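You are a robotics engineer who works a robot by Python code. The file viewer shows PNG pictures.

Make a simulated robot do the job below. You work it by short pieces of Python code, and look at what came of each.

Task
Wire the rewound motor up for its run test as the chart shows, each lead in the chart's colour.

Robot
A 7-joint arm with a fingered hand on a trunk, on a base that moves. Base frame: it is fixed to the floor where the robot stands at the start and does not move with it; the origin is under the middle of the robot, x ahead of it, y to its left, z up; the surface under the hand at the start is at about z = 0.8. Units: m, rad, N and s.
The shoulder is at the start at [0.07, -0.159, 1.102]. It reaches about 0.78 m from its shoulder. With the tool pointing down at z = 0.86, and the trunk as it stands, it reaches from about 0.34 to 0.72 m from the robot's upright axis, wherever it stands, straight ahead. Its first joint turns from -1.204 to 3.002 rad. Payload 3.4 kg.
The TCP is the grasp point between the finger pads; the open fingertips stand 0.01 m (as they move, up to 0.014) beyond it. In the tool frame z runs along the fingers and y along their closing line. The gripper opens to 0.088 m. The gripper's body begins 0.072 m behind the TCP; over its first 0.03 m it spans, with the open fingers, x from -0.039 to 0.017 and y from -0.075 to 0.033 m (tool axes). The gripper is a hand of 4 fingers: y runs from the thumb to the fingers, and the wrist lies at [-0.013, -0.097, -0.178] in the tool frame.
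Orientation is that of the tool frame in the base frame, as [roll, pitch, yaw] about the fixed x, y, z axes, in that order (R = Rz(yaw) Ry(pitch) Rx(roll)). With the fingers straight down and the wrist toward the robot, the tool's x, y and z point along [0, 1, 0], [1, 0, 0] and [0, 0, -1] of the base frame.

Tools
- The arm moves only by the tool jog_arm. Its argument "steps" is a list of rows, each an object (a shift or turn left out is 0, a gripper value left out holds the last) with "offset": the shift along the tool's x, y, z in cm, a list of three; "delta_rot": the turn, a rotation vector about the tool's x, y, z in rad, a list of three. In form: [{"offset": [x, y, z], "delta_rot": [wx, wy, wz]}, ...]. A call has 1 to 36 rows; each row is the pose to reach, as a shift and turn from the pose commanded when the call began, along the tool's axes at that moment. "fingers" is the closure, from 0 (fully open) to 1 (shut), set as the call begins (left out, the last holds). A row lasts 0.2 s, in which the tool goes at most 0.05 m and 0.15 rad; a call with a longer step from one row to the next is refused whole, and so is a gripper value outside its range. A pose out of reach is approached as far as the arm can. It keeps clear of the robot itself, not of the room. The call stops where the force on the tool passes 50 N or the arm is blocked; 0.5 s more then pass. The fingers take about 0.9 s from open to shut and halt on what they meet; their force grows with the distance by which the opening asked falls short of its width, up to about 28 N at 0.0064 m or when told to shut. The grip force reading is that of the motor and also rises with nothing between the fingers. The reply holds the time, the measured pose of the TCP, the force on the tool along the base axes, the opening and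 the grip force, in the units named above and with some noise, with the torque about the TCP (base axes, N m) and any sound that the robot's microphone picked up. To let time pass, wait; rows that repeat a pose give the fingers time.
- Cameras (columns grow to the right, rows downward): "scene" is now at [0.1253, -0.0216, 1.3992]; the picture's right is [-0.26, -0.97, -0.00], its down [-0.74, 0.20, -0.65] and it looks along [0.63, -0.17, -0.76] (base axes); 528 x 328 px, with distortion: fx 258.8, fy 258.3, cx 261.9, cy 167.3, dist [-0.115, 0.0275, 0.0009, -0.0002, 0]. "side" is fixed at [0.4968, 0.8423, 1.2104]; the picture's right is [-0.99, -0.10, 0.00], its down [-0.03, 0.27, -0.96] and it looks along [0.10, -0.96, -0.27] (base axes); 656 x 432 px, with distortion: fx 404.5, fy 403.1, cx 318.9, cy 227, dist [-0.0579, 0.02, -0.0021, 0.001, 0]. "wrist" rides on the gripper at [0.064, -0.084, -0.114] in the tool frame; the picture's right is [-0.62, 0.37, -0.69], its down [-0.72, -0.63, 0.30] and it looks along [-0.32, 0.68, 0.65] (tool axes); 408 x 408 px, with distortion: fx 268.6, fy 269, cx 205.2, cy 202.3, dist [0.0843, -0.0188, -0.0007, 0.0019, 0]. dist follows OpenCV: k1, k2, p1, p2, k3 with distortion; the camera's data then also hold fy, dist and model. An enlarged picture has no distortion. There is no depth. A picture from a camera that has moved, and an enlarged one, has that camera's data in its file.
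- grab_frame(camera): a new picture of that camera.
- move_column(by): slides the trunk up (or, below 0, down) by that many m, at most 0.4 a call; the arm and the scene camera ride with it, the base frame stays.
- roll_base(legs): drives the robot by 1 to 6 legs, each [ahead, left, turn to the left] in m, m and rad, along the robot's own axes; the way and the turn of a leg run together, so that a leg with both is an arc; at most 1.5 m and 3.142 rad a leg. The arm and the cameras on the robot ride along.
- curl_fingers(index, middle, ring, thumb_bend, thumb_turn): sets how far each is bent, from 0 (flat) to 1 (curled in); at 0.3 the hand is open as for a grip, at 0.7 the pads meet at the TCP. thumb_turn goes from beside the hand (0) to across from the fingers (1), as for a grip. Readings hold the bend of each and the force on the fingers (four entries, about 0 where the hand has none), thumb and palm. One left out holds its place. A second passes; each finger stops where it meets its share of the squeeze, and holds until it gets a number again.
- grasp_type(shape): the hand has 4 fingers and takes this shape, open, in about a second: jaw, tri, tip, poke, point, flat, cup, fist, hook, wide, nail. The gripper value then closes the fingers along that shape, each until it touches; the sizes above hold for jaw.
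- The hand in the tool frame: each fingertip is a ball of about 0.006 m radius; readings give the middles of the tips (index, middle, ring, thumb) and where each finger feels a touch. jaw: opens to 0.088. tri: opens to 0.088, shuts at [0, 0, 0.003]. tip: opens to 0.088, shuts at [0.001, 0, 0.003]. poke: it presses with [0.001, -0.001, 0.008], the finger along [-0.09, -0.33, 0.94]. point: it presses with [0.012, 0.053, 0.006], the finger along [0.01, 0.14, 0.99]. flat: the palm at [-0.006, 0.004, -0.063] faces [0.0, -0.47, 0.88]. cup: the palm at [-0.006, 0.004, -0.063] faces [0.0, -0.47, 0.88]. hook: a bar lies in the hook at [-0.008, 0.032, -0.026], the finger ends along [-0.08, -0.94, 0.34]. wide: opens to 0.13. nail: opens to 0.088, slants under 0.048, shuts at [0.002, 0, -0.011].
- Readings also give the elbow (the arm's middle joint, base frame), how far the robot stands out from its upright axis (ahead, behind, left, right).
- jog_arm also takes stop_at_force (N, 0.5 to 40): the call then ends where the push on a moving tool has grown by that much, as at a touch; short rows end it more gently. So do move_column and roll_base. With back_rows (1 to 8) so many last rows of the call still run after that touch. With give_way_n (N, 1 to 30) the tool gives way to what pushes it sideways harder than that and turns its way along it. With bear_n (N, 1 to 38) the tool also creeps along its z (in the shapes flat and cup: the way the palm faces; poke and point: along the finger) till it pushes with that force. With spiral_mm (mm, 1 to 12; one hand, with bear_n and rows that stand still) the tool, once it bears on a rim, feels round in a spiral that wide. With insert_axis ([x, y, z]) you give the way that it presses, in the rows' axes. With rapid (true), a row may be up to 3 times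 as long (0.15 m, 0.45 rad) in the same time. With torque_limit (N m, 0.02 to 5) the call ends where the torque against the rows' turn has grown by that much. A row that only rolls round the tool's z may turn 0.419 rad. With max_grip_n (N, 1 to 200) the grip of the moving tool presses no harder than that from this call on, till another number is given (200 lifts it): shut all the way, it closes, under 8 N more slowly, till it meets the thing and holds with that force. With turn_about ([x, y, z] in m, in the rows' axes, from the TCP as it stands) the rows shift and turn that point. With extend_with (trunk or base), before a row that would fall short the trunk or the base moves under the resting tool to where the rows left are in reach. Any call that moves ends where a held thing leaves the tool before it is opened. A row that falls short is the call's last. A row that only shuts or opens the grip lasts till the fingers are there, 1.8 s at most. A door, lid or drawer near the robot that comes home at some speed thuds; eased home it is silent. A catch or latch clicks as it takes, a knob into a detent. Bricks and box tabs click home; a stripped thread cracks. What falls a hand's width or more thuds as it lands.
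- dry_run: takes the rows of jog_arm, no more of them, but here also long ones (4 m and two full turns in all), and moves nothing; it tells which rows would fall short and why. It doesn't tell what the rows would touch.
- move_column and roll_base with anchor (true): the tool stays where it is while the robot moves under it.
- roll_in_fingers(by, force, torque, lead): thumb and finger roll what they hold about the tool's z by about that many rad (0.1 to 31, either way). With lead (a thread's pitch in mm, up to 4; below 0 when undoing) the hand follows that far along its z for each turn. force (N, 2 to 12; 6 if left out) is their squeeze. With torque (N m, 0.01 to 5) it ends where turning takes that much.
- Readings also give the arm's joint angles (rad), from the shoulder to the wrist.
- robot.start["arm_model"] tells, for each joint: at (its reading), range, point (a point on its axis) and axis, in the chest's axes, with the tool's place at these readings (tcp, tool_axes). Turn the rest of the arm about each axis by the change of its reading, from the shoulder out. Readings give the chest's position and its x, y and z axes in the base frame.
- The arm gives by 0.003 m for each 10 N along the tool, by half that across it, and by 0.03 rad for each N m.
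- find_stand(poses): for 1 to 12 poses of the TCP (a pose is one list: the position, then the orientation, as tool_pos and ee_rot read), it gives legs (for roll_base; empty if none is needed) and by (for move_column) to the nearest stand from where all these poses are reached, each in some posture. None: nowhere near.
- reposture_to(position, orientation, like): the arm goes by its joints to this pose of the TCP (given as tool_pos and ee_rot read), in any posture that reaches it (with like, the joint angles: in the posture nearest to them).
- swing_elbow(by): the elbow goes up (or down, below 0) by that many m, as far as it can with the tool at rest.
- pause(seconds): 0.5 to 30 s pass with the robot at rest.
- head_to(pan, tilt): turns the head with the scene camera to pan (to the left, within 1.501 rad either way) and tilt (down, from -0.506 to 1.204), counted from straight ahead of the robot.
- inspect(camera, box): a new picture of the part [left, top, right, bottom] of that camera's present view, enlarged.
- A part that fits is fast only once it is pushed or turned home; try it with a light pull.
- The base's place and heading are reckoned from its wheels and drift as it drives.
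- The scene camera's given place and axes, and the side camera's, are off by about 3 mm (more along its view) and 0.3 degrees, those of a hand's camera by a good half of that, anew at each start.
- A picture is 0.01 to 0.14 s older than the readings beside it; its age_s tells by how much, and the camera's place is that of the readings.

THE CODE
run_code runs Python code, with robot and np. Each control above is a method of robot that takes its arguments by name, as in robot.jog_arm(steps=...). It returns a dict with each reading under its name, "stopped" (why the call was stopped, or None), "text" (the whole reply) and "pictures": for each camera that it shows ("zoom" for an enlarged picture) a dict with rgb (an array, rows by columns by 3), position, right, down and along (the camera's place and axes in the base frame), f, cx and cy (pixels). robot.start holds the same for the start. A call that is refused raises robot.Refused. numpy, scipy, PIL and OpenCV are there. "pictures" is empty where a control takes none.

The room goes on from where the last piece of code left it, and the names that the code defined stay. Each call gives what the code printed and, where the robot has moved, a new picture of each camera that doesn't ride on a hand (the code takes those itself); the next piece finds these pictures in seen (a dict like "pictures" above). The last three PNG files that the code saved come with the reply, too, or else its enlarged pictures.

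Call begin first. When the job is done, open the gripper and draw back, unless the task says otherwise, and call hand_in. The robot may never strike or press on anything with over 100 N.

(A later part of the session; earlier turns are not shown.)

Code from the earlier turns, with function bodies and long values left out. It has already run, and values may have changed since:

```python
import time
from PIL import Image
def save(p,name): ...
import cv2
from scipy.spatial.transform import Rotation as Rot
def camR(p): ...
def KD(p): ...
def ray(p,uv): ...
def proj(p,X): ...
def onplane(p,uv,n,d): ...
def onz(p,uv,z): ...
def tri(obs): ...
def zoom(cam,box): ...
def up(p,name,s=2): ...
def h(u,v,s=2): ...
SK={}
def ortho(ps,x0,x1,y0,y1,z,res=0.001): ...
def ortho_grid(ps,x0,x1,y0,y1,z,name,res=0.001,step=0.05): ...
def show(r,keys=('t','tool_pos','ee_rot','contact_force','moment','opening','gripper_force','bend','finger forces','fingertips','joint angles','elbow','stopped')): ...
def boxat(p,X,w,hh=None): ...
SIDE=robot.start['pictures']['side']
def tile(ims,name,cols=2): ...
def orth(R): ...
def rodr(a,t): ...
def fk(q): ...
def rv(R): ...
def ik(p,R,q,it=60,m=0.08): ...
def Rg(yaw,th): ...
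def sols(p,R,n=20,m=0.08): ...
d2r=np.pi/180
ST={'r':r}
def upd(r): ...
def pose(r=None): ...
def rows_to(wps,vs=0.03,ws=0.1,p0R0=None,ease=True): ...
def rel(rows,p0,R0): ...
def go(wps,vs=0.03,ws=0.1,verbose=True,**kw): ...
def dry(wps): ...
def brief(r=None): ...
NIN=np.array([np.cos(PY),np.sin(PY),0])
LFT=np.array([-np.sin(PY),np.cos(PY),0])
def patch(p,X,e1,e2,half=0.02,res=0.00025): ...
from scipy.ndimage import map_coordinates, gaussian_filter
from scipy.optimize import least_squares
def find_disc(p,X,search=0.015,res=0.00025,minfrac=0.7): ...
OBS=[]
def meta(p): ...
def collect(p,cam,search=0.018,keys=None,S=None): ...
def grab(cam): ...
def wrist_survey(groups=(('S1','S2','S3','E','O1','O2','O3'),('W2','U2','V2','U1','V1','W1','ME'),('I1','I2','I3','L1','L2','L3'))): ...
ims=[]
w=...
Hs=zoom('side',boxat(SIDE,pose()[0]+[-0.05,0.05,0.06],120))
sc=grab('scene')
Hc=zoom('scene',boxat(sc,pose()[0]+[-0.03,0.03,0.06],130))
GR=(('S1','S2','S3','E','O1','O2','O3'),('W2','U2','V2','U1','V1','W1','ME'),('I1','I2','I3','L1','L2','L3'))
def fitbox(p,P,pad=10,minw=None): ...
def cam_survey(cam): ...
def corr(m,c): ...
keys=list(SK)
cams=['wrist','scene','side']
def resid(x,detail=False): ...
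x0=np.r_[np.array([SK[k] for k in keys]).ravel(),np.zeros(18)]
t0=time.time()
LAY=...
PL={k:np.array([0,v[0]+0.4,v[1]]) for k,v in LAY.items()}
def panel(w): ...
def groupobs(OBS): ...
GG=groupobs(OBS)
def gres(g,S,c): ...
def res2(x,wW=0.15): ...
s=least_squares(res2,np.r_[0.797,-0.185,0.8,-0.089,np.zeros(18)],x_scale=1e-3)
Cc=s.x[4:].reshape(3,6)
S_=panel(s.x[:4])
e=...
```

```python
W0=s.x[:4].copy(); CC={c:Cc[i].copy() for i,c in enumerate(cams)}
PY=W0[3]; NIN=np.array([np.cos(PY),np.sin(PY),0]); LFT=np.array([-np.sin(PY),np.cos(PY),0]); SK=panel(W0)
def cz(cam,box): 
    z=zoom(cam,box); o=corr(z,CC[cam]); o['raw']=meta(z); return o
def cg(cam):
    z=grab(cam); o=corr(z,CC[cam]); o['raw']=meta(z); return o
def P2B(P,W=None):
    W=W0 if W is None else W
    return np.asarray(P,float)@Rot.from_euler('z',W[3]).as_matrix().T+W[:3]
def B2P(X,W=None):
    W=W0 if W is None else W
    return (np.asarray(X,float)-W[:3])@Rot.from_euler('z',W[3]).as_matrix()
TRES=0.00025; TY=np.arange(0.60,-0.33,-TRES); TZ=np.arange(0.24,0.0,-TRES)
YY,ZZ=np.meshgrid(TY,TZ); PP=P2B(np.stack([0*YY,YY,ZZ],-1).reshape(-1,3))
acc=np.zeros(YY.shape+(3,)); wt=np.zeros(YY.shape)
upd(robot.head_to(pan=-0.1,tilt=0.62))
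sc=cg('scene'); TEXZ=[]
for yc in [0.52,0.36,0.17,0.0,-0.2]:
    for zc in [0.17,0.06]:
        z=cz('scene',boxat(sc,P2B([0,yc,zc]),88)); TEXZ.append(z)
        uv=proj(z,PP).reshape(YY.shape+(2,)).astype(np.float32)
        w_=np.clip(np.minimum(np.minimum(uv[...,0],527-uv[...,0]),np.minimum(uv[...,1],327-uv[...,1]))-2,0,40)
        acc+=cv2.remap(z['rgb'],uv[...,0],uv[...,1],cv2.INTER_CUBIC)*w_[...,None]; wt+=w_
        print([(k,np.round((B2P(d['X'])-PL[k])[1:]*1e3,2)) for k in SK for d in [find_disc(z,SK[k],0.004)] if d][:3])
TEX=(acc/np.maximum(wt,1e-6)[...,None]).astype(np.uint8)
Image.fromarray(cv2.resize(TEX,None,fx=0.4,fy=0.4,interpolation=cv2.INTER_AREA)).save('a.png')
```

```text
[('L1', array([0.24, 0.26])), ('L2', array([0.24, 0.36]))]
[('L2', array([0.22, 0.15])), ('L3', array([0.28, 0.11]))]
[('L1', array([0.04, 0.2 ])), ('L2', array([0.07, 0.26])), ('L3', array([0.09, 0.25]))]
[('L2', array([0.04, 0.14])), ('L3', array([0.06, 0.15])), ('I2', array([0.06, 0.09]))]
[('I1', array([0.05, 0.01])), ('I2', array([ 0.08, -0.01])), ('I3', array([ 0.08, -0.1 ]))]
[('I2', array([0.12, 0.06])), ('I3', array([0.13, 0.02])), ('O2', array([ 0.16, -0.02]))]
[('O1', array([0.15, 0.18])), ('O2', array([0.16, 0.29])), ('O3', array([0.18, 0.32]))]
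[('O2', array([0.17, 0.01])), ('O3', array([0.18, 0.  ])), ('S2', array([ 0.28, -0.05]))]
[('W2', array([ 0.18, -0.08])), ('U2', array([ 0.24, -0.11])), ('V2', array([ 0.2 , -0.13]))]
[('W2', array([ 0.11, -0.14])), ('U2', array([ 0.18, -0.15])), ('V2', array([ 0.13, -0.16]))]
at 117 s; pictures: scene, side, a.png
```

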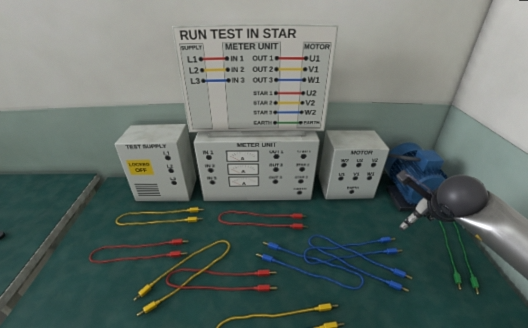

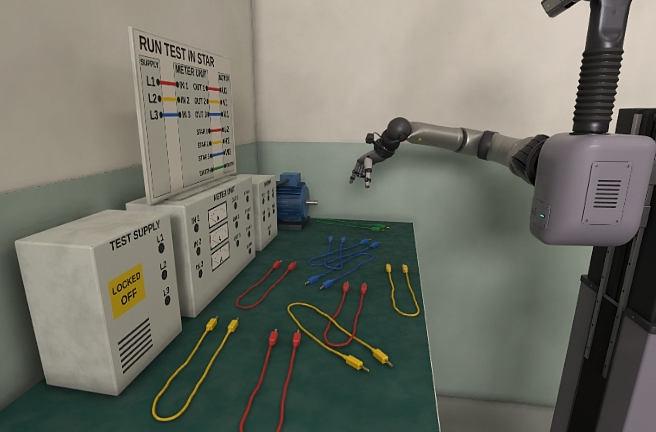

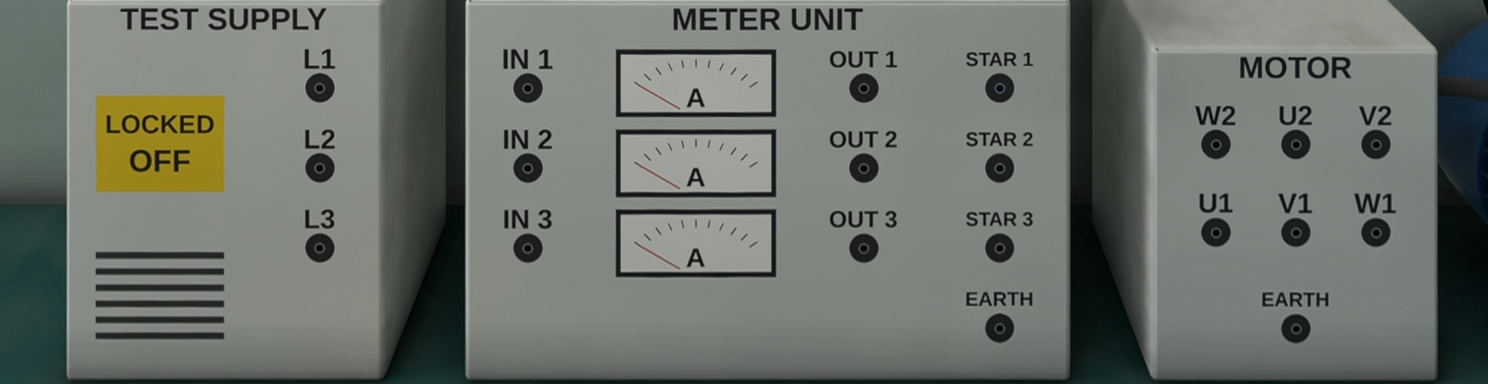

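```python
W=W0.copy()
def Rz(a): return Rot.from_euler('z',a).as_matrix()
def toP(p,Wc=None):
    Wc=W if Wc is None else Wc
    o=dict(p); o['position']=B2P(p['position'],Wc); R=camR(p)@Rz(Wc[3]); o['right'],o['down'],o['along']=R; return o
def setpose(p,pos,R):
    o=dict(p); o['position']=np.array(pos); o['right'],o['down'],o['along']=R; return o
EX,EY,EZ=np.eye(3)
NIN,LFT=EX,EY   # from here on pictures are carried in the panel frame
TG=TEX.astype(np.float32).mean(2)
def texij(y,z): return (TZ[0]-z)/TRES,(TY[0]-y)/TRES
# a virtual far camera that shows the reference picture, to find the discs in it
TEXCAM=dict(rgb=TEX,position=np.array([-100,0,0.]),right=-EY,down=-EZ,along=EX,f=100/TRES,cx=TY[0]/TRES,cy=TZ[0]/TRES)
TOFF={k:(find_disc(TEXCAM,PL[k],0.003)['X']-PL[k]) for k in PL}
def px2yz(u,v): return TY[0]-u/0.4*TRES,TZ[0]-v/0.4*TRES
FE=[]
for k in PL:
    hw={'L':0.013,'I':0.019,'O':0.024,'S':0.024,'E':0.024,'M':0.024}.get(k[0],0.016)
    FE.append(('l'+k,PL[k][1],PL[k][2]+0.0185,hw,0.0085))
for nm,u,v,hw,hh in [('t1',155,19,.024,.009),('t2',275,19,.034,.009),('t3',722,19,.034,.009),('t4',825,19,.026,.009),('t5',1295,68,.038,.009),('lk',160,124,.036,.009),('of',160,161,.023,.009),
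   ('a1',695,99,.009,.008),('a2',695,179,.009,.008),('a3',695,259,.009,.008),('c1',618,52,.01,.008),('c2',774,52,.01,.008),('c3',618,123,.01,.011),('c4',774,123,.01,.011),('c5',618,203,.01,.011),('c6',774,203,.01,.011),('c7',618,274,.01,.01),('c8',774,274,.01,.01)]:
    y,z=px2yz(u,v); FE.append((nm,y,z,hw,hh))
FEAT=[]
for nm,y,z,hw,hh in FE:
    i,j=[int(round(a)) for a in texij(y,z)]; ni,nj=int(hh/TRES),int(hw/TRES); ni=min(ni,i)
    Xc=np.array([0,TY[j],TZ[i]]); kk=min(PL,key=lambda k:np.linalg.norm(PL[k]-Xc))
    FEAT.append(dict(name=nm,X=Xc-TOFF[kk],T=TG[i-ni:i+ni+1,j-nj:j+nj+1].copy(),ni=ni,nj=nj))
LABX=0.0
def find_feat(p,F,search,minncc=0.85):
    X=F['X']+[LABX,0,0]
    if (X-p['position'])@p['along']<0.03: return None
    H,Wd=p['rgb'].shape[:2]; ni,nj=F['ni'],F['nj']
    cs=proj(p,[X+a*nj*TRES*EY+b*ni*TRES*EZ for a in(-1,1) for b in(-1,1)])
    if cs.min()<0 or cs[:,0].max()>Wd-1 or cs[:,1].max()>H-1: return None
    ns=int(search/TRES); a,b=np.meshgrid(np.arange(-nj-ns,nj+ns+1)*TRES,np.arange(-ni-ns,ni+ns+1)*TRES)
    uv=proj(p,(X-a[...,None]*EY-b[...,None]*EZ).reshape(-1,3)).reshape(a.shape+(2,)).astype(np.float32)
    im=cv2.remap(p['rgb'].astype(np.float32).mean(2),uv[...,0],uv[...,1],cv2.INTER_CUBIC,borderMode=cv2.BORDER_REPLICATE)
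    m=cv2.matchTemplate(cv2.GaussianBlur(im,(0,0),1.5),cv2.GaussianBlur(F['T'],(0,0),1.5),cv2.TM_CCOEFF_NORMED)
    i,j=np.unravel_index(m.argmax(),m.shape)
    if m[i,j]<minncc or i in(0,2*ns) or j in(0,2*ns): return None
    di=0.5*(m[i-1,j]-m[i+1,j])/(m[i-1,j]-2*m[i,j]+m[i+1,j]); dj=0.5*(m[i,j-1]-m[i,j+1])/(m[i,j-1]-2*m[i,j]+m[i,j+1])
    Y=X-(j+dj-ns)*TRES*EY-(i+di-ns)*TRES*EZ
    return dict(uv=proj(p,Y)[0],X=Y,ncc=float(m[i,j]))
USED=set()
def matches(pics,search,labels=True):
    out=[]
    for p in pics:
        for k in PL:
            if k in USED: continue
            d=find_disc(p,PL[k],search,minfrac=0.85)
            if d: out.append((k,PL[k],ray(p,d['uv'])[1]@camR(p).T,p['f']))
        if labels:
            for F in FEAT:
                d=find_feat(p,F,search)
                if d: out.append((F['name'],F['X']+[LABX,0,0],ray(p,d['uv'])[1]@camR(p).T,p['f']))
    return out
def locate(pics,search=0.012,sp=0.004,sr=0.006,labels=True):
    R0=camR(pics[0]); p0=np.array(pics[0]['position']); c=np.zeros(6); M=[]; e=np.zeros((1,2))
    def mk(c): return p0+c[:3],R0@Rot.from_rotvec(c[3:]).as_matrix().T
    for srch in (search,0.003):
        ps=[setpose(p,*mk(c)) for p in pics]; M_=matches(ps,srch,labels)
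        if not M_: break
        M=M_
        X=np.array([m[1] for m in M]); n=np.array([m[2][:2]/m[2][2] for m in M])
        def er(c):
            p,R=mk(c); Xc=(X-p)@R.T; return (Xc[:,:2]/Xc[:,2:]-n)*Xc[:,2:]*1e3
        def f(c):
            e=er(c)/0.08; e=e/(1+(e**2).sum(1,keepdims=True)/9)**0.25
            return np.r_[e.ravel(),c[:3]/sp,c[3:]/sr]
        s=least_squares(f,c,x_scale=1e-3); c=s.x; e=er(c)
    p,R=mk(c)
    cov=np.linalg.inv(s.jac.T@s.jac) if M else None
    return dict(p=p,R=R,c=c,names=[m[0] for m in M],e=e,rms=float(np.sqrt((e**2).mean())),cov=cov)
SIDEP=toP(corr(SIDE,CC['side']))
zs=[toP(cz('side',fitbox(SIDEP,np.array([PL[k] for k in gk]),pad=16))) for gk in GR]
Ls=locate(zs,labels=False,sp=0.001,sr=0.001); print(Ls['c']*1e3,Ls['rms'])
zs=[setpose(z,Ls['p'],Ls['R']) for z in zs]
for z in zs:
    for F in FEAT:
        d=find_feat(z,F,0.004)
        if d:
            v=F['X']-z['position']; dy=(d['X']-F['X'])
            # depth that explains the sideways offset, given the scene view that made the reference
            vs=F['X']-B2P(sc['position']); print(F['name'],round(d['ncc'],2),np.round(dy[1:]*1e3,2),'depth %.2f'%(-dy[1]*1e3/(v[1]/v[0]-vs[1]/vs[0])),end=' | ')
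    print()
```

```text
[-0.0487  0.1062 -0.1234 -0.1383 -0.0974  0.0583] 0.0370268396352775
lI1 0.99 [-0.01 -0.04] depth -0.01 | lI2 0.99 [-0.03  0.01] depth -0.02 | lO1 0.97 [-0.07 -0.02] depth -0.03 | lO2 0.98 [-0.07  0.01] depth -0.03 | lO3 0.97 [-0.12 -0.06] depth -0.05 | lS1 0.97 [-0.03  0.01] depth -0.01 | lS2 0.96 [-0.01  0.03] depth -0.01 | lS3 0.96 [-0.04 -0.03] depth -0.02 | lE 0.95 [-0.07 -0.02] depth -0.03 | lW2 0.92 [-0.21 -0.06] depth -0.08 | lU2 0.95 [-0.07 -0.02] depth -0.03 | lV2 0.92 [-0.11 -0.02] depth -0.04 | lU1 0.95 [-0.15 -0.  ] depth -0.06 | lV1 0.92 [-0.03  0.04] depth -0.01 | lW1 0.89 [-0.09  0.02] depth -0.03 | lME 0.9 [ 0.04 -0.06] depth 0.02 | t3 0.99 [-0.  0.] depth -0.00 | t4 0.98 [-0.06 -0.  ] depth -0.03 | a1 0.98 [-0.06  0.16] depth -0.03 | a2 0.98 [-0.09  0.17] depth -0.04 | a3 0.97 [-0.09  0.13] depth -0.04 | c1 0.99 [-0.04 -0.  ] depth -0.02 | c2 0.99 [-0.05 -0.  ] depth -0.02 | c3 0.99 [-0.05  0.09] depth -0.03 | c4 0.98 [-0.05 -0.01] depth -0.02 | c5 0.98 [-0.04  0.12] depth -0.02 | c6 0.98 [-0.03 -0.01] depth -0.01 | c8 0.98 [-0.04 -0.02] depth -0.02 | 
lO1 0.99 [-0.02 -0.05] depth -0.01 | lO2 0.99 [-0.01 -0.02] depth -0.01 | lO3 0.99 [-0.01 -0.11] depth -0.00 | lS1 0.97 [ 0.06 -0.  ] depth 0.03 | lS2 0.97 [ 0.09 -0.01] depth 0.04 | lS3 0.97 [ 0.1  -0.08] depth 0.04 | lW2 0.95 [ 0.06 -0.03] depth 0.02 | lU2 0.95 [ 0.13 -0.03] depth 0.05 | lV2 0.94 [ 0.11 -0.06] depth 0.04 | lU1 0.96 [0.13 0.04] depth 0.05 | lV1 0.94 [ 0.12 -0.01] depth 0.05 | lW1 0.93 [ 0.12 -0.02] depth 0.05 | lME 0.93 [ 0.1  -0.09] depth 0.04 | t3 0.99 [ 0.04 -0.01] depth 0.02 | t4 0.99 [-0.01 -0.03] depth -0.00 | t5 0.96 [ 0.14 -0.01] depth 0.05 | a1 0.99 [-0.01  0.11] depth -0.01 | a2 0.99 [-0.05  0.1 ] depth -0.02 | c2 0.99 [ 0.04 -0.03] depth 0.02 | c4 0.99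 [-0.04 -0.05] depth -0.02 | c6 0.99 [ 0.02 -0.06] depth 0.01 | 
lL1 0.99 [0.07 0.01] depth 0.04 | lL2 0.99 [0.04 0.03] depth 0.02 | lL3 0.99 [0.07 0.03] depth 0.04 | lI1 0.99 [ 0.04 -0.03] depth 0.02 | lI2 0.99 [0.02 0.04] depth 0.01 | lI3 0.98 [0.01 0.01] depth 0.00 | lO2 0.96 [0.05 0.05] depth 0.02 | lO3 0.96 [-0.03  0.  ] depth -0.01 | lS3 0.94 [0.09 0.  ] depth 0.04 | lE 0.92 [0.03 0.05] depth 0.01 | t1 0.99 [ 0.13 -0.04] depth 0.07 | t2 0.99 [0.1 0. ] depth 0.05 | lk 0.99 [ 0.11 -0.04] depth 0.06 | of 0.99 [ 0.09 -0.01] depth 0.05 | a1 0.97 [0.02 0.18] depth 0.01 | a2 0.97 [-0.02  0.24] depth -0.01 | a3 0.96 [-0.03  0.19] depth -0.01 | c3 0.98 [0.05 0.12] depth 0.02 | c4 0.98 [0.03 0.03] depth 0.01 | c5 0.98 [0.01 0.17] depth 0.00 | c6 0.97 [0.02 0.04] depth 0.01 | c7 0.98 [-0.05  0.08] depth -0.02 | c8 0.98 [0.01 0.03] depth 0.00 |
at 120 s; pictures: 117_zoom.png, 118_zoom.png, 119_zoom.png
```

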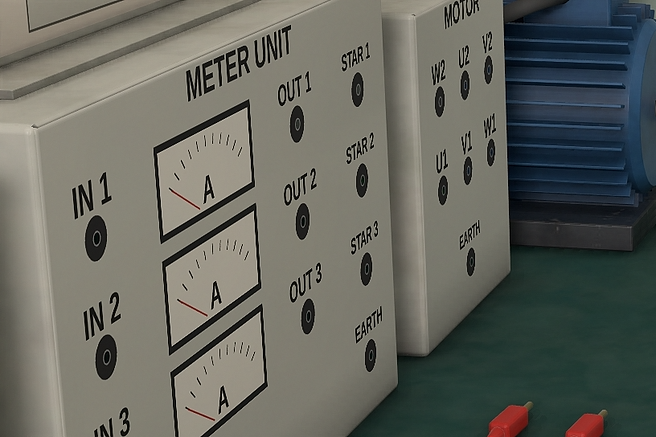

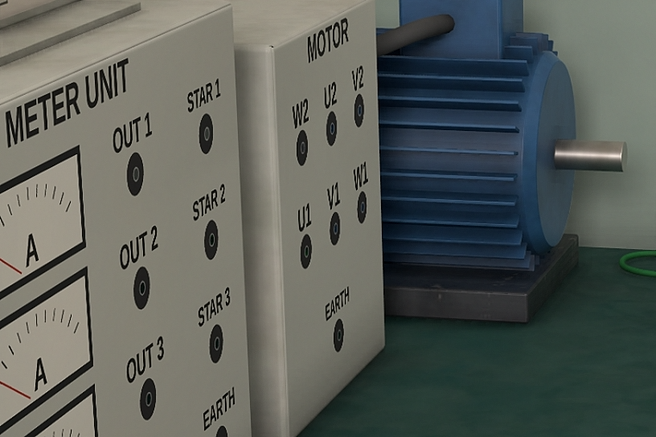

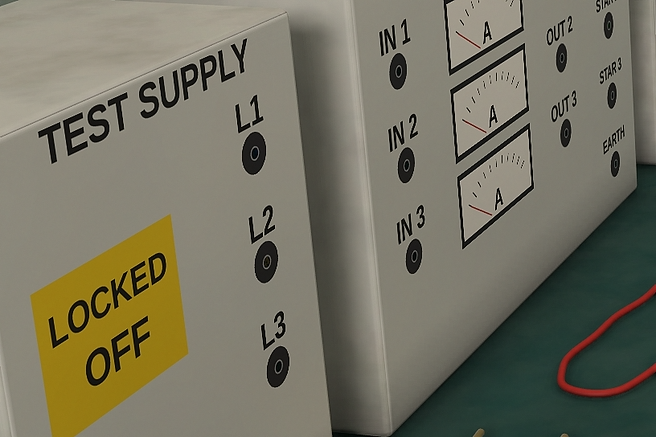

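```python
SIDE_p,SIDE_R=Ls['p'].copy(),Ls['R'].copy()
def pz(cam,box):
    z=toP(cz(cam,box))
    return setpose(z,SIDE_p,SIDE_R) if cam=='side' else z
def pg(cam):
    z=toP(cg(cam))
    return setpose(z,SIDE_p,SIDE_R) if cam=='side' else z
SIDEP=setpose(SIDEP,SIDE_p,SIDE_R)
sc=pg('scene')
Xp=B2P([0.75,0.15,0.807]); print(Xp,SIDE_p,sc['position'])
F=pz('scene',boxat(sc,Xp,88)); G=pz('side',boxat(SIDEP,Xp,110))
def crop(p,X,half,s=4):
    u,v=proj(p,X)[0]; H,Wd=p['rgb'].shape[:2]
    l=int(np.clip(u-half,0,max(0,Wd-2*half))); t=int(np.clip(v-half,0,max(0,H-2*half)))
    o=dict(p); o['rgb']=cv2.resize(p['rgb'][t:t+2*half,l:l+2*half],None,fx=s,fy=s,interpolation=cv2.INTER_CUBIC)
    o['f']=p['f']*s; o['cx']=(p['cx']-l+0.5)*s-0.5; o['cy']=(p['cy']-t+0.5)*s-0.5
    if 'fy' in p: o['fy']=p['fy']*s
    return o
Fc=crop(F,Xp,80,4); Gc=crop(G,Xp,110,3)
tile([Fc,Gc],'a.png')
```

```text
[-0.0781  0.3337  0.009 ] [-0.3897  0.9957  0.4088] [-0.6734  0.1161  0.6237]
at 123 s; pictures: a.png
```

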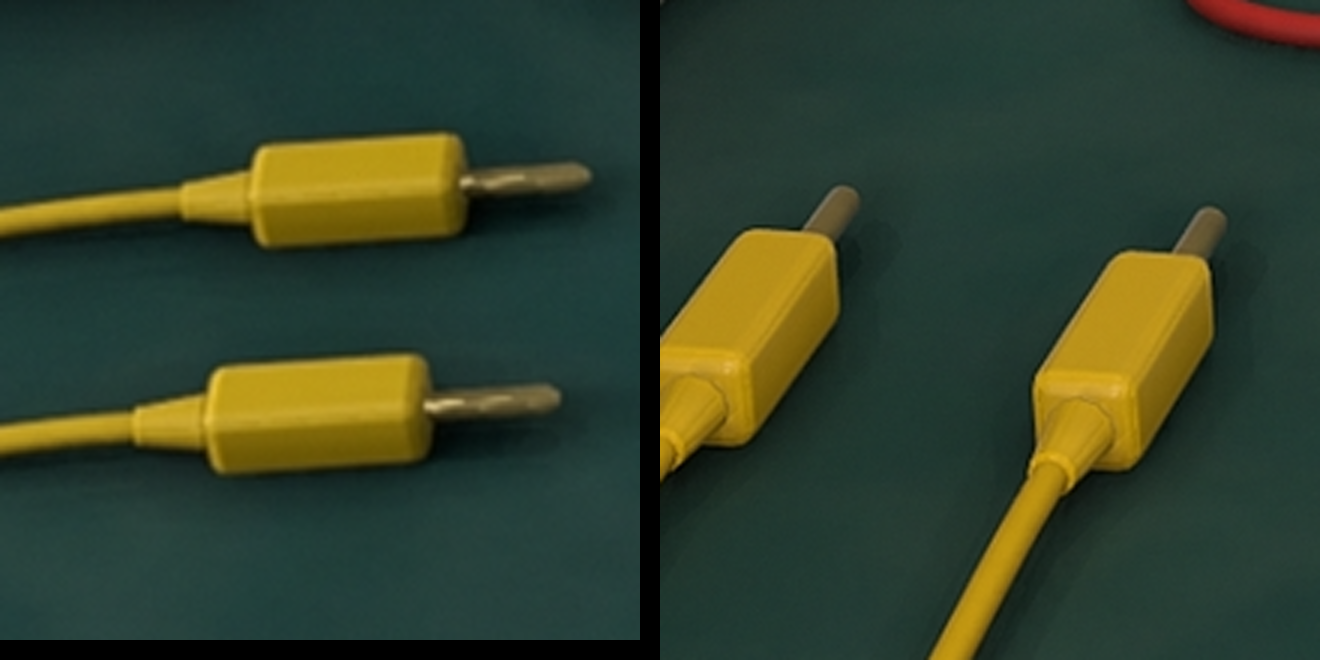

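```python
from scipy.spatial import ConvexHull
def fib(n):
    i=np.arange(n)+0.5; ph=np.arccos(1-2*i/n); th=np.pi*(1+5**0.5)*i
    return np.stack([np.cos(th)*np.sin(ph),np.sin(th)*np.sin(ph),np.cos(ph)],1)
SPH=fib(150); CORN=np.array([[a,b,c] for a in(-1,1) for b in(-1,1) for c in(-1,1)],float)
DIM=np.array([0.015,0.007,0.002,0.002,0.018])  # half length, half width, corner radius, pin radius, pin length
CIRC=np.array([[0,np.cos(t),np.sin(t)] for t in np.linspace(0,2*np.pi,36,endpoint=False)])
def parts(D):
    hl,hw,rc,rp,lp=D
    body=(CORN[:,None,:]*[hl-rc,hw-rc,hw-rc]+rc*SPH[None]).reshape(-1,3)
    pin=np.vstack([CIRC*rp+[hl,0,0],CIRC*rp+[hl+lp-0.0018,0,0],CIRC*rp*0.5+[hl+lp,0,0]])
    boot=np.vstack([CIRC*0.0042-[hl,0,0],CIRC*0.0028-[hl+0.010,0,0]])
    return [body,pin,boot]
def like(rgb,col):
    f=rgb.astype(np.float32); R,G,B=f[...,0],f[...,1],f[...,2]
    return {'red':R-np.maximum(G,B),'yellow':np.minimum(R,G)-B,'blue':B-np.maximum(R,G),'green':G-np.maximum(R,B),'pin':R-B}[col]
def outline(p,c,R,D,step=3.0):
    out=[];hulls=[]
    for P in parts(D):
        uv=proj(p,c+P@R.T); v=ConvexHull(uv).vertices; hulls.append(uv[v].astype(np.float32))
        a=uv[v]; b=np.roll(a,-1,0); L=np.linalg.norm(b-a,axis=1); cs=np.r_[0,np.cumsum(L)]
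        s=np.linspace(0,cs[-1],int(np.clip(cs[-1]/step,20,90)),endpoint=False); k=np.searchsorted(cs,s,side='right')-1; t=(s-cs[k])/np.maximum(L[k],1e-9)
        d=(b-a)[k]/np.maximum(L[k],1e-9)[:,None]
        out.append(dict(i=v[k],j=np.roll(v,-1)[k],t=t,uv=a[k]+t[:,None]*(b-a)[k],n=np.stack([d[:,1],-d[:,0]],1)))
    return out,hulls
def edges(p,col,c,R,D,search,occl=(),usepin=True):
    dist=(c-p['position'])@p['along']; ppm=p['f']/dist
    ol,hulls=outline(p,c,R,D); H,Wd=p['rgb'].shape[:2]; E=[]
    for pi_,(o,cn) in enumerate(zip(ol[:2],(col,'pin'))):
        if pi_==1 and not usepin: continue
        key='_l'+cn
        if key not in p: p[key]=cv2.GaussianBlur(like(p['rgb'],cn),(0,0),max(0.7,0.00012*ppm))
        sr=max(2.5,search*ppm); ts=np.linspace(-sr-2,sr+2,61); dt=ts[1]-ts[0]
        for m in range(len(o['t'])):
            uv=o['uv'][m]; n=o['n'][m]
            if not(sr<uv[0]<Wd-sr and sr<uv[1]<H-sr): continue
            if any(cv2.pointPolygonTest(hh,(float(uv[0]),float(uv[1])),True)>-0.0012*ppm for q,hh in enumerate(hulls) if q!=pi_): continue
            if any(np.linalg.norm(uv-u0)<r0 for u0,r0 in occl): continue
            pr=map_coordinates(p[key],[uv[1]+ts*n[1],uv[0]+ts*n[0]],order=1,mode='nearest')
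            g=-np.gradient(gaussian_filter(pr,1.0)); g[:2]=0; g[-2:]=0; k=g.argmax()
            if k<=2 or k>=58 or g[k]<=0: continue
            wd=max(3,int(max(2.0,0.0006*ppm)/dt)); hi=pr[max(0,k-wd)]; lo=pr[min(60,k+wd)]
            if hi-lo<(12 if pi_==0 else 9) or hi<(12 if pi_==0 else 8): continue
            den=g[k-1]-2*g[k]+g[k+1]; dk=0.5*(g[k-1]-g[k+1])/den if den<0 else 0
            E.append((pi_,o['i'][m],o['j'][m],o['t'][m],*(uv+(ts[k]+dk*dt)*n),*n))
    return np.array(E).reshape(-1,8),ppm
def eres(p,E,ppm,c,R,D):
    PT=parts(D); X=np.zeros((len(E),3))
    for q in (0,1):
        m=E[:,0]==q; t=E[m,3:4]; X[m]=PT[q][E[m,1].astype(int)]*(1-t)+PT[q][E[m,2].astype(int)]*t
    return ((proj(p,c+X@R.T)-E[:,4:6])*E[:,6:8]).sum(1)/ppm*1e3 if len(E) else np.zeros(0)
def fitplug(pics,col,c,R,sig,searches=(0.004,0.002,0.001,0.0007),D=None,fitD=False,occl=None,pinw=1.0):
    """sig: prior sigmas for the shift and the turn, both in the plug's own axes"""
    D=DIM.copy() if D is None else D; c0,R0,D0=np.array(c,float),R.copy(),D.copy(); x=np.zeros(11 if fitD else 6); sig=np.array(sig,float)
    def un(x): return c0+R0@x[:3],R0@Rot.from_rotvec(x[3:6]).as_matrix(),(D0+x[6:] if fitD else D0)
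    for sr in searches:
        c,R,D=un(x); ES=[edges(p,col,c,R,D,sr,occl[i] if occl else ()) for i,p in enumerate(pics)]
        fs=max(0.12,sr*1e3/6)
        def f(x):
            c,R,D=un(x); e=np.concatenate([eres(p,E,ppm,c,R,D)*np.where(E[:,0]==1,pinw,1) for p,(E,ppm) in zip(pics,ES)])/fs
            e=np.sign(e)*np.sqrt(np.log1p(e*e))
            return np.r_[e*0.6,x[:6]/sig,x[6:]/0.003]
        x=least_squares(f,x,x_scale=1e-3,max_nfev=12).x
    c,R,D=un(x); es=[eres(p,E,ppm,c,R,D) for p,(E,ppm) in zip(pics,ES)]
    return dict(c=c,R=R,D=D,n=[(int(((E[:,0]==0)&(abs(e)<0.35)).sum()),int(((E[:,0]==1)&(abs(e)<0.35)).sum())) for e,(E,_) in zip(es,ES)],med=[round(float(np.median(abs(e))),3) if len(e) else None for e in es],ES=ES)
def draw(p,c,R,D=None,half=0.045,size=400,marks=()):
    D=DIM if D is None else D; ppm=p['f']/((c-p['position'])@p['along']); hp=int(half*ppm); s=size/(2*hp)
    u,v=proj(p,c+R[:,0]*0.006)[0]; l,t=int(u-hp),int(v-hp)
    im=cv2.warpAffine(p['rgb'],np.array([[s,0,-l*s],[0,s,-t*s]]),(size,size),flags=cv2.INTER_CUBIC)
    for hh in outline(p,c,R,D)[1][:2]:
        cv2.polylines(im,[np.round((hh-[l,t])*s*16).astype(np.int32)],True,(255,255,255),1,cv2.LINE_AA,4)
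    for X in marks:
        q=(proj(p,X)[0]-[l,t])*s; cv2.drawMarker(im,(int(q[0]),int(q[1])),(0,255,255),cv2.MARKER_CROSS,9,1)
    return im
tip,_=tri([(Fc,(560,399)),(Gc,(1214-660,215))]); bt,_2=tri([(Fc,(135,428)),(Gc,(1048-660,474))]); print(tip,_,bt,_2,np.linalg.norm(tip-bt))
a=(tip-bt)/np.linalg.norm(tip-bt); c=tip-a*0.033
ft=fitplug([F,G],'yellow',c,Rz(np.arctan2(a[1],a[0])),[.005]*3+[.1]*3,fitD=True,searches=(0.003,0.002,0.001,0.001,0.0007))
print(ft['c'],Rot.from_matrix(ft['R']).as_euler('xyz')/d2r,ft['D']*1e3,ft['n'],ft['med'])
tile([draw(p,ft['c'],ft['R'],ft['D'],size=500) for p in (F,G)],'a.png')
```

```text
[-0.09    0.2986  0.0058] [3.6058172704130036e-05, 3.605817270412388e-05] [-0.0944  0.3569  0.0062] [0.00024217058879492522, 0.00024217058879490432] 0.05845314441663916
[-0.0927  0.3317  0.0062] [ -0.3829   0.1228 -85.6574] [15.2355  6.155   2.9597  1.7156 17.7714] [(42, 19), (52, 11)] [0.106, 0.062]
at 123 s; pictures: a.png
```

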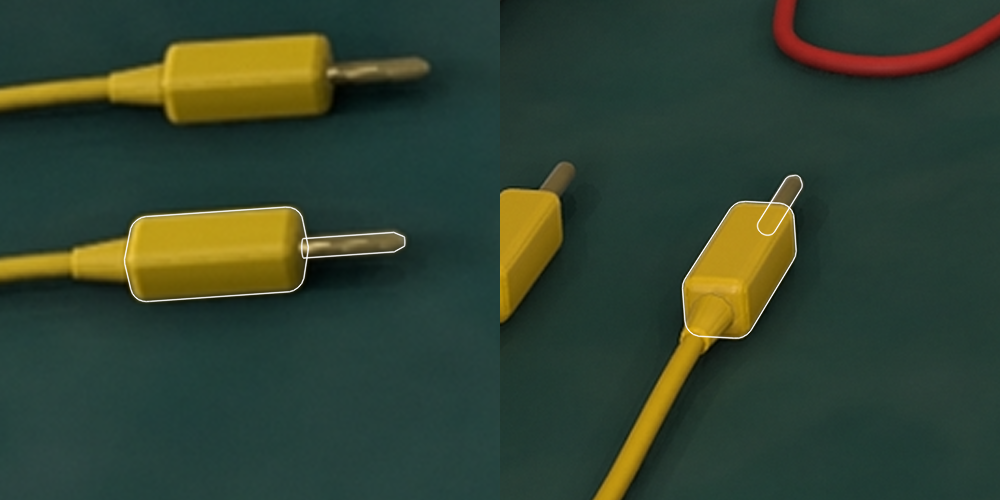

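```python
DIM=np.array([0.015,0.006,0.002,0.0019,0.018])
COLS=['red','yellow','blue','green']
def look_at(X):
    r=ST['r']; ch=np.array(r['chest position']); hd=r['robot x, y, heading'][2]
    d=Rz(-hd)@(P2B(X)-(ch+Rz(hd)@[0.09,0,0.29])); pan=np.arctan2(d[1],d[0]+0.09); tilt=np.arctan2(-d[2],np.hypot(d[0],d[1]))
    return upd(robot.head_to(pan=float(np.clip(pan,-1.4,1.4)),tilt=float(np.clip(tilt,-0.4,1.2))))
MX0,MX1,MY0,MY1=-0.50,0.02,-0.58,0.70
def topview(x0=MX0,x1=MX1,y0=MY0,y1=MY1,wbox=176):
    sc=pg('scene'); gx,gy=np.meshgrid(np.linspace(x0,x1,20),np.linspace(y0,y1,30)); Pq=np.stack([gx.ravel(),gy.ravel(),0*gx.ravel()],1)
    Pq=Pq[(Pq-sc['position'])@sc['along']>0.2]
    uv=proj(sc,Pq); uv=uv[(uv[:,0]>0)&(uv[:,0]<528)&(uv[:,1]>0)&(uv[:,1]<328)]
    lo=np.maximum(uv.min(0)-5,0); hi=np.minimum(uv.max(0)+5,[528,328]); hb=wbox*328/528
    nx=int(np.ceil((hi[0]-lo[0])/(wbox*0.85))); ny=int(np.ceil((hi[1]-lo[1])/(hb*0.85))); zs=[]
    for l in np.linspace(lo[0],max(lo[0],hi[0]-wbox),nx):
        for t in np.linspace(lo[1],max(lo[1],hi[1]-hb),ny):
            l=min(l,528-wbox); t=min(t,328-hb)
            if ((uv[:,0]>l)&(uv[:,0]<l+wbox)&(uv[:,1]>t)&(uv[:,1]<t+hb)).any(): zs.append(pz('scene',[l,t,l+wbox,t+hb]))
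    return sc,zs
def findplugs(sc,zs,x0=MX0,x1=MX1,y0=MY0,y1=MY1):
    res=0.001; im=ortho([sc]+zs,x0,x1,y0,y1,0.006,res); out=[]; pin=cv2.GaussianBlur(like(im,'pin'),(0,0),1)
    allc=np.max([like(im,c) for c in COLS[:1]+COLS[2:]]+[like(im,'yellow')*0.5],0)
    for col in COLS:
        m=(like(im,col)>{'red':40,'yellow':55,'blue':30,'green':25}[col]).astype(np.uint8)
        m=cv2.morphologyEx(m,cv2.MORPH_OPEN,cv2.getStructuringElement(cv2.MORPH_ELLIPSE,(10,10)))
        n,lab,stt,cen=cv2.connectedComponentsWithStats(m)
        for k in range(1,n):
            if not 250<stt[k,4]<900: continue
            ii,jj=np.nonzero(lab==k); xy=np.stack([x1-(ii-1)*res,y1-(jj-1)*res],1); c=xy.mean(0)
            if c[0]>-0.012: continue
            ev,V=np.linalg.eigh(np.cov(xy.T)); a=V[:,1]
            def scr(a):
                q=[c+a*t+np.array([-a[1],a[0]])*s for t in(0.022,0.026,0.030) for s in(-.002,0,.002)]; q=np.array(q)
                ij=[(x1-q[:,0])/res,(y1-q[:,1])/res]
                return -map_coordinates(like(im,col) if col!='yellow' else like(im,col),ij,order=1).mean()
            if scr(-a)>scr(a): a=-a
            c=np.r_[c,0.006]
            z=max(zs,key=lambda z:min(*proj(z,c)[0],*(np.array([528,328])-proj(z,c)[0])))
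            ft=fitplug([z],col,c,Rz(np.arctan2(a[1],a[0])),[.004,.004,.0002,.01,.01,.25],searches=(0.005,0.003,0.002))
            out.append(dict(col=col,c=ft['c'],yaw=float(np.arctan2(ft['R'][1,0],ft['R'][0,0])),n=ft['n'][0]))
    return im,out
def drawmap(im,pl,name,x0=MX0,x1=MX1,y0=MY0,y1=MY1,res=0.001):
    im=im.copy(); q=lambda X:(int(round((y1-X[1])/res)),int(round((x1-X[0])/res)))
    for x in np.arange(np.ceil(x0/0.1)*0.1,x1,0.1):
        cv2.putText(im,'%.1f'%x,(2,q([x,0])[1]+4),0,0.4,(255,255,255),1)
        for y in np.arange(np.ceil(y0/0.1)*0.1,y1,0.1): cv2.circle(im,q([x,y]),1,(255,255,255),-1)
    for y in np.arange(np.ceil(y0/0.1)*0.1,y1,0.1): cv2.putText(im,'%.1f'%y,(q([0,y])[0]-12,im.shape[0]-4),0,0.4,(255,255,255),1)
    for i,d in enumerate(pl):
        t=d['c']+0.04*np.array([np.cos(d['yaw']),np.sin(d['yaw']),0]); cv2.circle(im,q(t),2,(0,255,255),-1); cv2.putText(im,str(i),(q(t)[0]+3,q(t)[1]-3),0,0.45,(255,255,255),1)
    Image.fromarray(im).save(name)
def survey(name='a.png',x0=MX0,x1=MX1,y0=MY0,y1=MY1,wbox=176):
    global PLUGS
    sc,zs=topview(x0,x1,y0,y1,wbox); im,PLUGS=findplugs(sc,zs,x0,x1,y0,y1); drawmap(im,PLUGS,name,x0,x1,y0,y1)
    for i,d in enumerate(PLUGS): print(i,d['col'],np.round(d['c'][:2],4),round(d['yaw']/d2r,1),d['n'])
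    return PLUGS
def poseP(r=None):
    p,R=pose(r); return B2P(p),Rz(-W[3])@R
def goP(wps,**kw):
    if isinstance(wps,tuple): wps=[wps]
    return go([(P2B(p),Rz(W[3])@R) for p,R in wps],**kw)
def dryP(wps):
    if isinstance(wps,tuple): wps=[wps]
    return dry([(P2B(p),Rz(W[3])@R) for p,R in wps])
print(poseP()[0])
goP(([-0.30,-0.30,0.33],Rg(40*d2r,20*d2r))); brief()
look_at([-0.28,-0.03,0]); t0=time.time(); survey(); print(time.time()-t0)
```

```text
[-0.2814 -0.2373  0.2035]
off by 0.0046 0.005
t 127.7 p [0.4753, -0.4583, 1.13] rpy [3.137, -0.349, 0.613] F [0.4, 0.1, 0.5] open 0.0811 q [2.573, 1.475, 1.117, 1.637, 1.255, 1.52, -2.004] elb [0.1106, -0.4366, 1.1404] chest [0.0003, -0.0016, 1.1033] stop None
0 red [-0.0823 -0.0092] -96.2 (12, 9)
1 red [-0.1261 -0.0042] -95.5 (13, 11)
2 red [-0.1831  0.3603] -83.2 (17, 13)
3 red [-0.2268  0.3558] -83.4 (19, 13)
4 red [-0.2879  0.1056] -87.6 (22, 15)
5 red [-0.331   0.1062] -90.1 (21, 13)
6 yellow [-0.048   0.3354] -85.9 (21, 9)
7 yellow [-0.0919  0.3329] -85.6 (21, 15)
8 yellow [-0.3392  0.4088] 142.9 (27, 17)
9 yellow [-0.3819  0.3823] 128.3 (26, 16)
10 yellow [-0.3858 -0.0379] -84.1 (24, 15)
11 yellow [-0.4295 -0.0422] -84.5 (23, 14)
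12 blue [-0.1907 -0.2652] -84.7 (13, 8)
13 blue [-0.2004  0.0759] 65.4 (13, 10)
14 blue [-0.2327 -0.2678] -89.5 (15, 13)
15 blue [-0.2413  0.0948] 65.9 (12, 14)
16 blue [-0.3041 -0.2612] -122.2 (15, 14)
17 blue [-0.3391 -0.2346] -120.4 (14, 13)
18 green [-0.3318 -0.4168] 160.6 (13, 13)
19 green [-0.3472 -0.4583] 159.9 (10, 11)
25.88097620010376
at 136 s; pictures: scene, side, a.png
```

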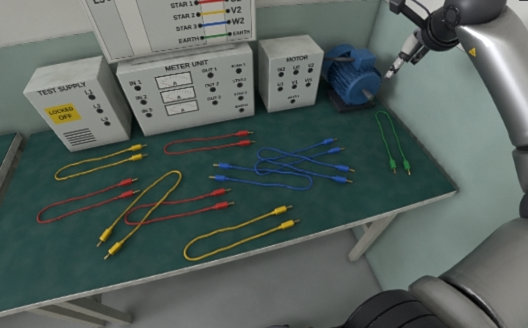

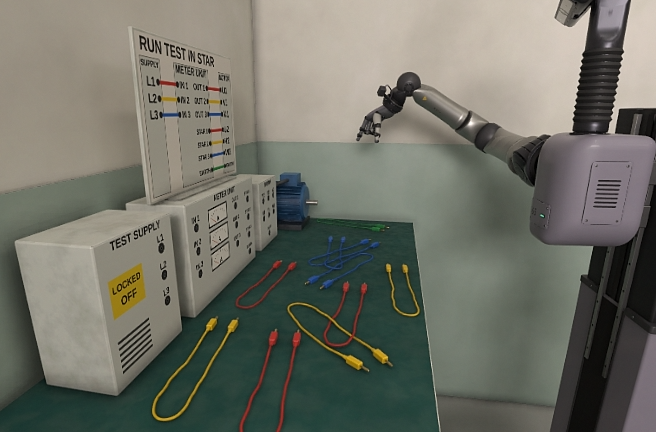

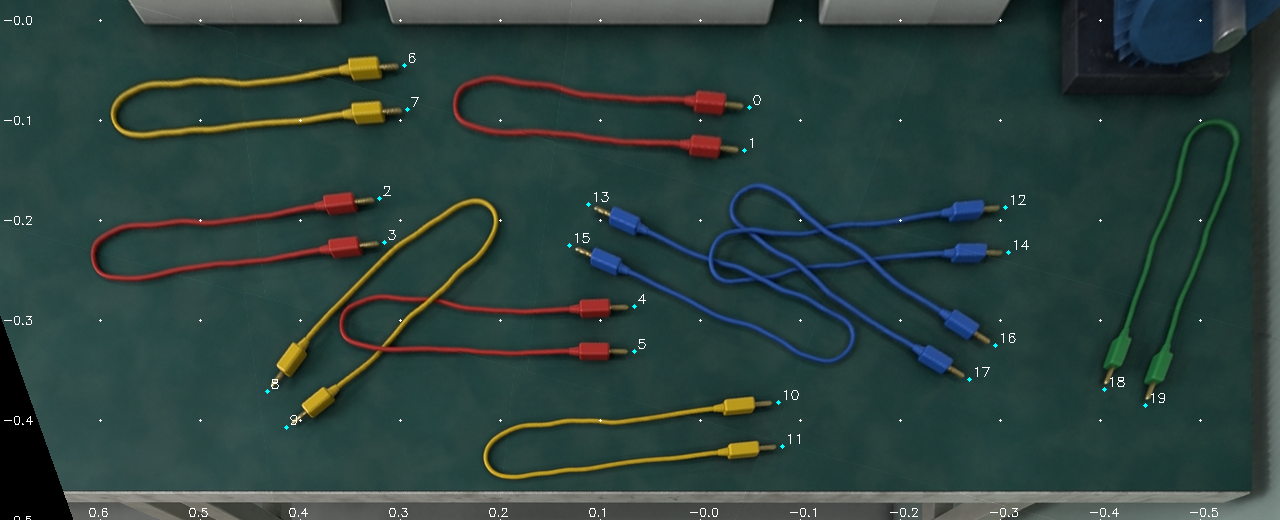

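```python
def chestT(r=None):
    r=r or ST['r']; return np.array(r['chest position']),orth(np.array(r['chest axes']).T)
def ikP(p,R,q,m=0.06):
    cp,cR=chestT(); return ik(cR.T@(P2B(p)-cp),cR.T@Rz(W[3])@R,q,m=m)
def jointsP(q):
    cp,cR=chestT(); return B2P(fk(q)[2]@cR.T+cp)
QN=np.array([1.9,0.7,0.8,1.8,0.8,1.0,-0.5])
def yawrange(p,th,y0=40):
    q0,ok=ikP(np.array(p),Rg(y0*d2r,th*d2r),QN)
    if not ok: return None
    out=[]
    for sg in(-1,1):
        q=q0.copy(); y=y0
        while abs(y-y0)<250:
            q2,ok=ikP(np.array(p),Rg((y+sg*5)*d2r,th*d2r),q)
            if not ok or np.abs(q2-q).max()>0.5: break
            q=q2;y+=sg*5
        out.append((y,np.round(q,1).tolist()))
    return out
for p in ([-0.33,-0.417,0.006],[-0.3,-0.3,0.006],[-0.22,-0.33,0.006],[-0.35,-0.1,0.006],[-0.25,0.0,0.006]):
    print(p,'down',yawrange(p,0)); print('      tilt',yawrange(p,40))
sc=pg('scene')
a_=pz('scene',boxat(sc,[-0.25,-0.07,0],100)); b_=pz('scene',boxat(sc,[-0.30,0.30,0],100)); c_=pz('scene',boxat(sc,[-0.35,-0.5,0.0],160)); d_=pz('side',boxat(SIDEP,[-0.3,-0.5,0.0],200))
tile([a_,b_,c_,d_],'a.png')
```

```text
[-0.33, -0.417, 0.006] down [(-50, [1.5, 0.8, 0.6, 0.4, 1.9, 1.5, -1.0]), (70, [2.6, 1.7, 0.3, 1.3, 1.4, 0.6, -2.9])]
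      tilt [(35, [0.7, 1.7, 1.7, 1.4, 0.7, -0.0, -1.1]), (70, [0.5, 1.3, 2.2, 0.6, -0.4, -1.0, -0.7])]
[-0.3, -0.3, 0.006] down [(-70, [1.5, 0.6, 0.8, 0.4, 2.0, 1.8, -0.6]), (85, [2.5, 1.5, 0.2, 1.6, 1.4, 0.5, -2.7])]
      tilt [(-90, [1.4, 0.5, 0.8, 0.5, 1.7, 1.8, 0.2]), (45, [1.9, 1.7, 0.7, 1.7, 0.7, 0.2, -1.4])]
[-0.22, -0.33, 0.006] down [(-15, [1.5, 0.6, 0.6, 0.5, 1.8, 1.3, -1.3]), (75, [1.9, 1.1, 0.6, 1.1, 1.8, 0.4, -2.8])]
      tilt [(-60, [1.3, 0.5, 1.0, 0.3, 1.3, 1.5, -0.2]), (75, [1.3, 1.0, 0.7, 0.4, 0.5, -1.0, -0.8])]
[-0.35, -0.1, 0.006] down [(-210, [2.0, 1.4, 0.7, 1.8, 2.1, 0.6, 2.2]), (290, [1.8, 0.7, 0.8, 1.4, -1.0, -1.6, -2.9])]
      tilt [(-210, [1.5, 1.0, 1.0, 1.1, 2.8, 1.3, 2.0]), (75, [1.8, 1.6, 0.7, 2.1, 0.6, 0.2, -1.4])]
[-0.25, 0.0, 0.006] down [(-55, [1.5, 0.1, 0.9, 0.4, 2.0, 1.9, -0.3]), (230, [1.5, 0.1, 0.1, 0.3, 0.3, -1.7, -2.5])]
      tilt [(-65, [1.4, -0.1, 1.0, 0.4, 1.5, 1.9, 0.3]), (150, [1.3, 0.4, 1.1, 0.3, -0.3, -1.5, -1.1])]
at 140 s; pictures: a.png
```

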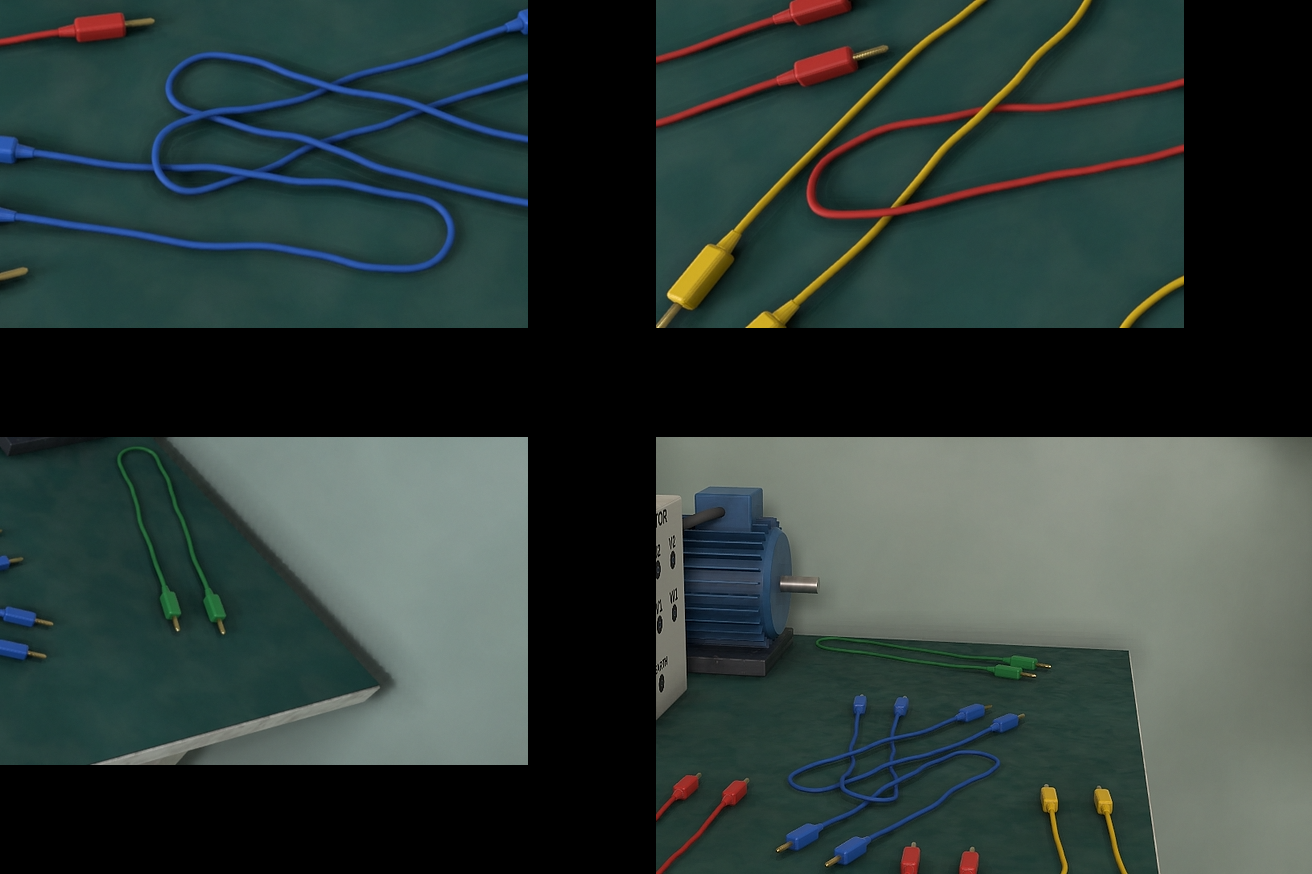

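```python
def baseP(r=None):
    r=r or ST['r']; x,y,hd=r['robot x, y, heading']; p=B2P([x,y,0]); return np.array([p[0],p[1],hd-W[3]])
def relocate(verbose=True):
    global W
    b=baseP(); yc=float(np.clip(b[1],-0.05,0.3)); look_at([0,yc,0.1]); upd(robot.pause(seconds=0.5))
    sc=pg('scene'); gs=[gk for gk in GR if all((0<u<528) for u,v in proj(sc,np.array([PL[k] for k in gk])))]
    zs=[pz('scene',fitbox(sc,np.array([PL[k]+d for k in gk for d in([0,0.02,0.04],[0,-0.02,0])]),pad=10)) for gk in gs]
    M=[]
    Wn=W.copy()
    for srch in (0.022,0.004):
        ps=[toP(corr(dict(z['raw'],rgb=z['rgb']),CC['scene']),Wn) for z in zs]; M=matches(ps,srch)
        cb=corr(zs[0]['raw'],CC['scene']); Rb=camR(cb); X=np.array([m[1] for m in M]); n=np.array([m[2][:2]/m[2][2] for m in M])
        def er(w): Xc=(P2B(X,w)-cb['position'])@Rb.T; return ((Xc[:,:2]/Xc[:,2:]-n)*Xc[:,2:]*1e3).ravel()
        s=least_squares(lambda w:np.r_[er(w),(w[2]-W0[2])/0.002],Wn,loss='cauchy',f_scale=0.5 if srch>0.01 else 0.15,x_scale=1e-3); Wn=s.x
    e=er(Wn); 
    if verbose: print('relocate: n',len(M),'med',round(float(np.median(abs(e))),2),'dW',np.round((Wn-W)*1e3,1))
    if len(M)>=8 and np.median(abs(e))<0.3: W=Wn
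    else: print('RELOCATE FAILED')
    if verbose: print('base',baseP())
def stand(x,y,hd=0.0,reloc=True,**kw):
    b=baseP(); d=Rz(-b[2])@[x-b[0],y-b[1],0]; dh=hd-b[2]
    legs=[[float(d[0]),float(d[1]),0.0]] if np.hypot(d[0],d[1])>0.004 else []
    if abs(dh)>0.015: legs.append([0,0,float(dh)])
    if not legs: return
    r=upd(robot.roll_base(legs=legs,**kw))
    if r['stopped']: print('BASE STOPPED',r['stopped'])
    if reloc: relocate()
print(baseP())
goP(([-0.36,-0.22,0.30],Rg(30*d2r,20*d2r)))
stand(-0.69,0.04); brief(); print(poseP()[0],ST['r']['stands out'])
for p in ([-0.33,-0.417,0.006],[-0.3,-0.35,0.006],[-0.24,-0.36,0.006]):
    print(p,'down',yawrange(p,0,0)); print('      tilt',yawrange(p,40,0))
```

```text
[-0.814   0.1186  0.0903]
off by 0.0043 0.003
relocate: n 49 med 0.05 dW [ 0.3  0.8  0.  -0.3]
base [-0.6885  0.0401 -0.0014]
t 148.5 p [0.5004, -0.5036, 1.0975] rpy [-3.138, -0.348, 0.345] F [-0.5, -1.0, 0.0] open 0.0811 q [2.599, 1.597, 1.122, 2.108, 1.162, 1.784, -1.552] elb [0.1675, -0.5319, 1.1135] chest [0.1154, -0.0914, 1.1024] stop None
[-0.2684 -0.3395  0.2995] [0.45, 0.252, 0.266, 0.504]
[-0.33, -0.417, 0.006] down [(-250, [2.0, 2.0, 0.9, 1.7, 1.8, 0.8, 2.4]), (80, [2.0, 2.1, 0.9, 1.9, 1.1, 0.8, -2.9])]
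      tilt [(-45, [2.9, 2.1, -0.1, 2.0, 0.2, 1.9, -0.2]), (135, [1.0, 1.1, 1.7, 0.3, -0.6, -1.9, -1.4])]
[-0.3, -0.35, 0.006] down [(-250, [1.9, 1.9, 0.9, 1.9, 1.6, 0.7, 2.8]), (90, [2.1, 2.0, 0.8, 2.0, 1.1, 0.8, -2.9])]
      tilt [(-155, [1.5, 0.6, 0.5, 0.5, 2.7, 1.9, 1.0]), (165, [1.2, 0.9, 1.4, 0.4, -0.7, -1.9, -1.6])]
[-0.24, -0.36, 0.006] down [(-250, [1.9, 1.6, 0.8, 1.7, 1.8, 0.6, 2.7]), (90, [2.4, 1.7, 0.4, 1.8, 1.2, 0.7, -2.8])]
      tilt [(-115, [1.4, 0.4, 0.7, 0.4, 2.1, 1.9, 0.5]), (50, [1.6, 1.7, 1.0, 1.8, 0.7, 0.2, -1.4])]
at 151 s; pictures: scene, side, 149_zoom.png, 150_zoom.png, 151_zoom.png
```

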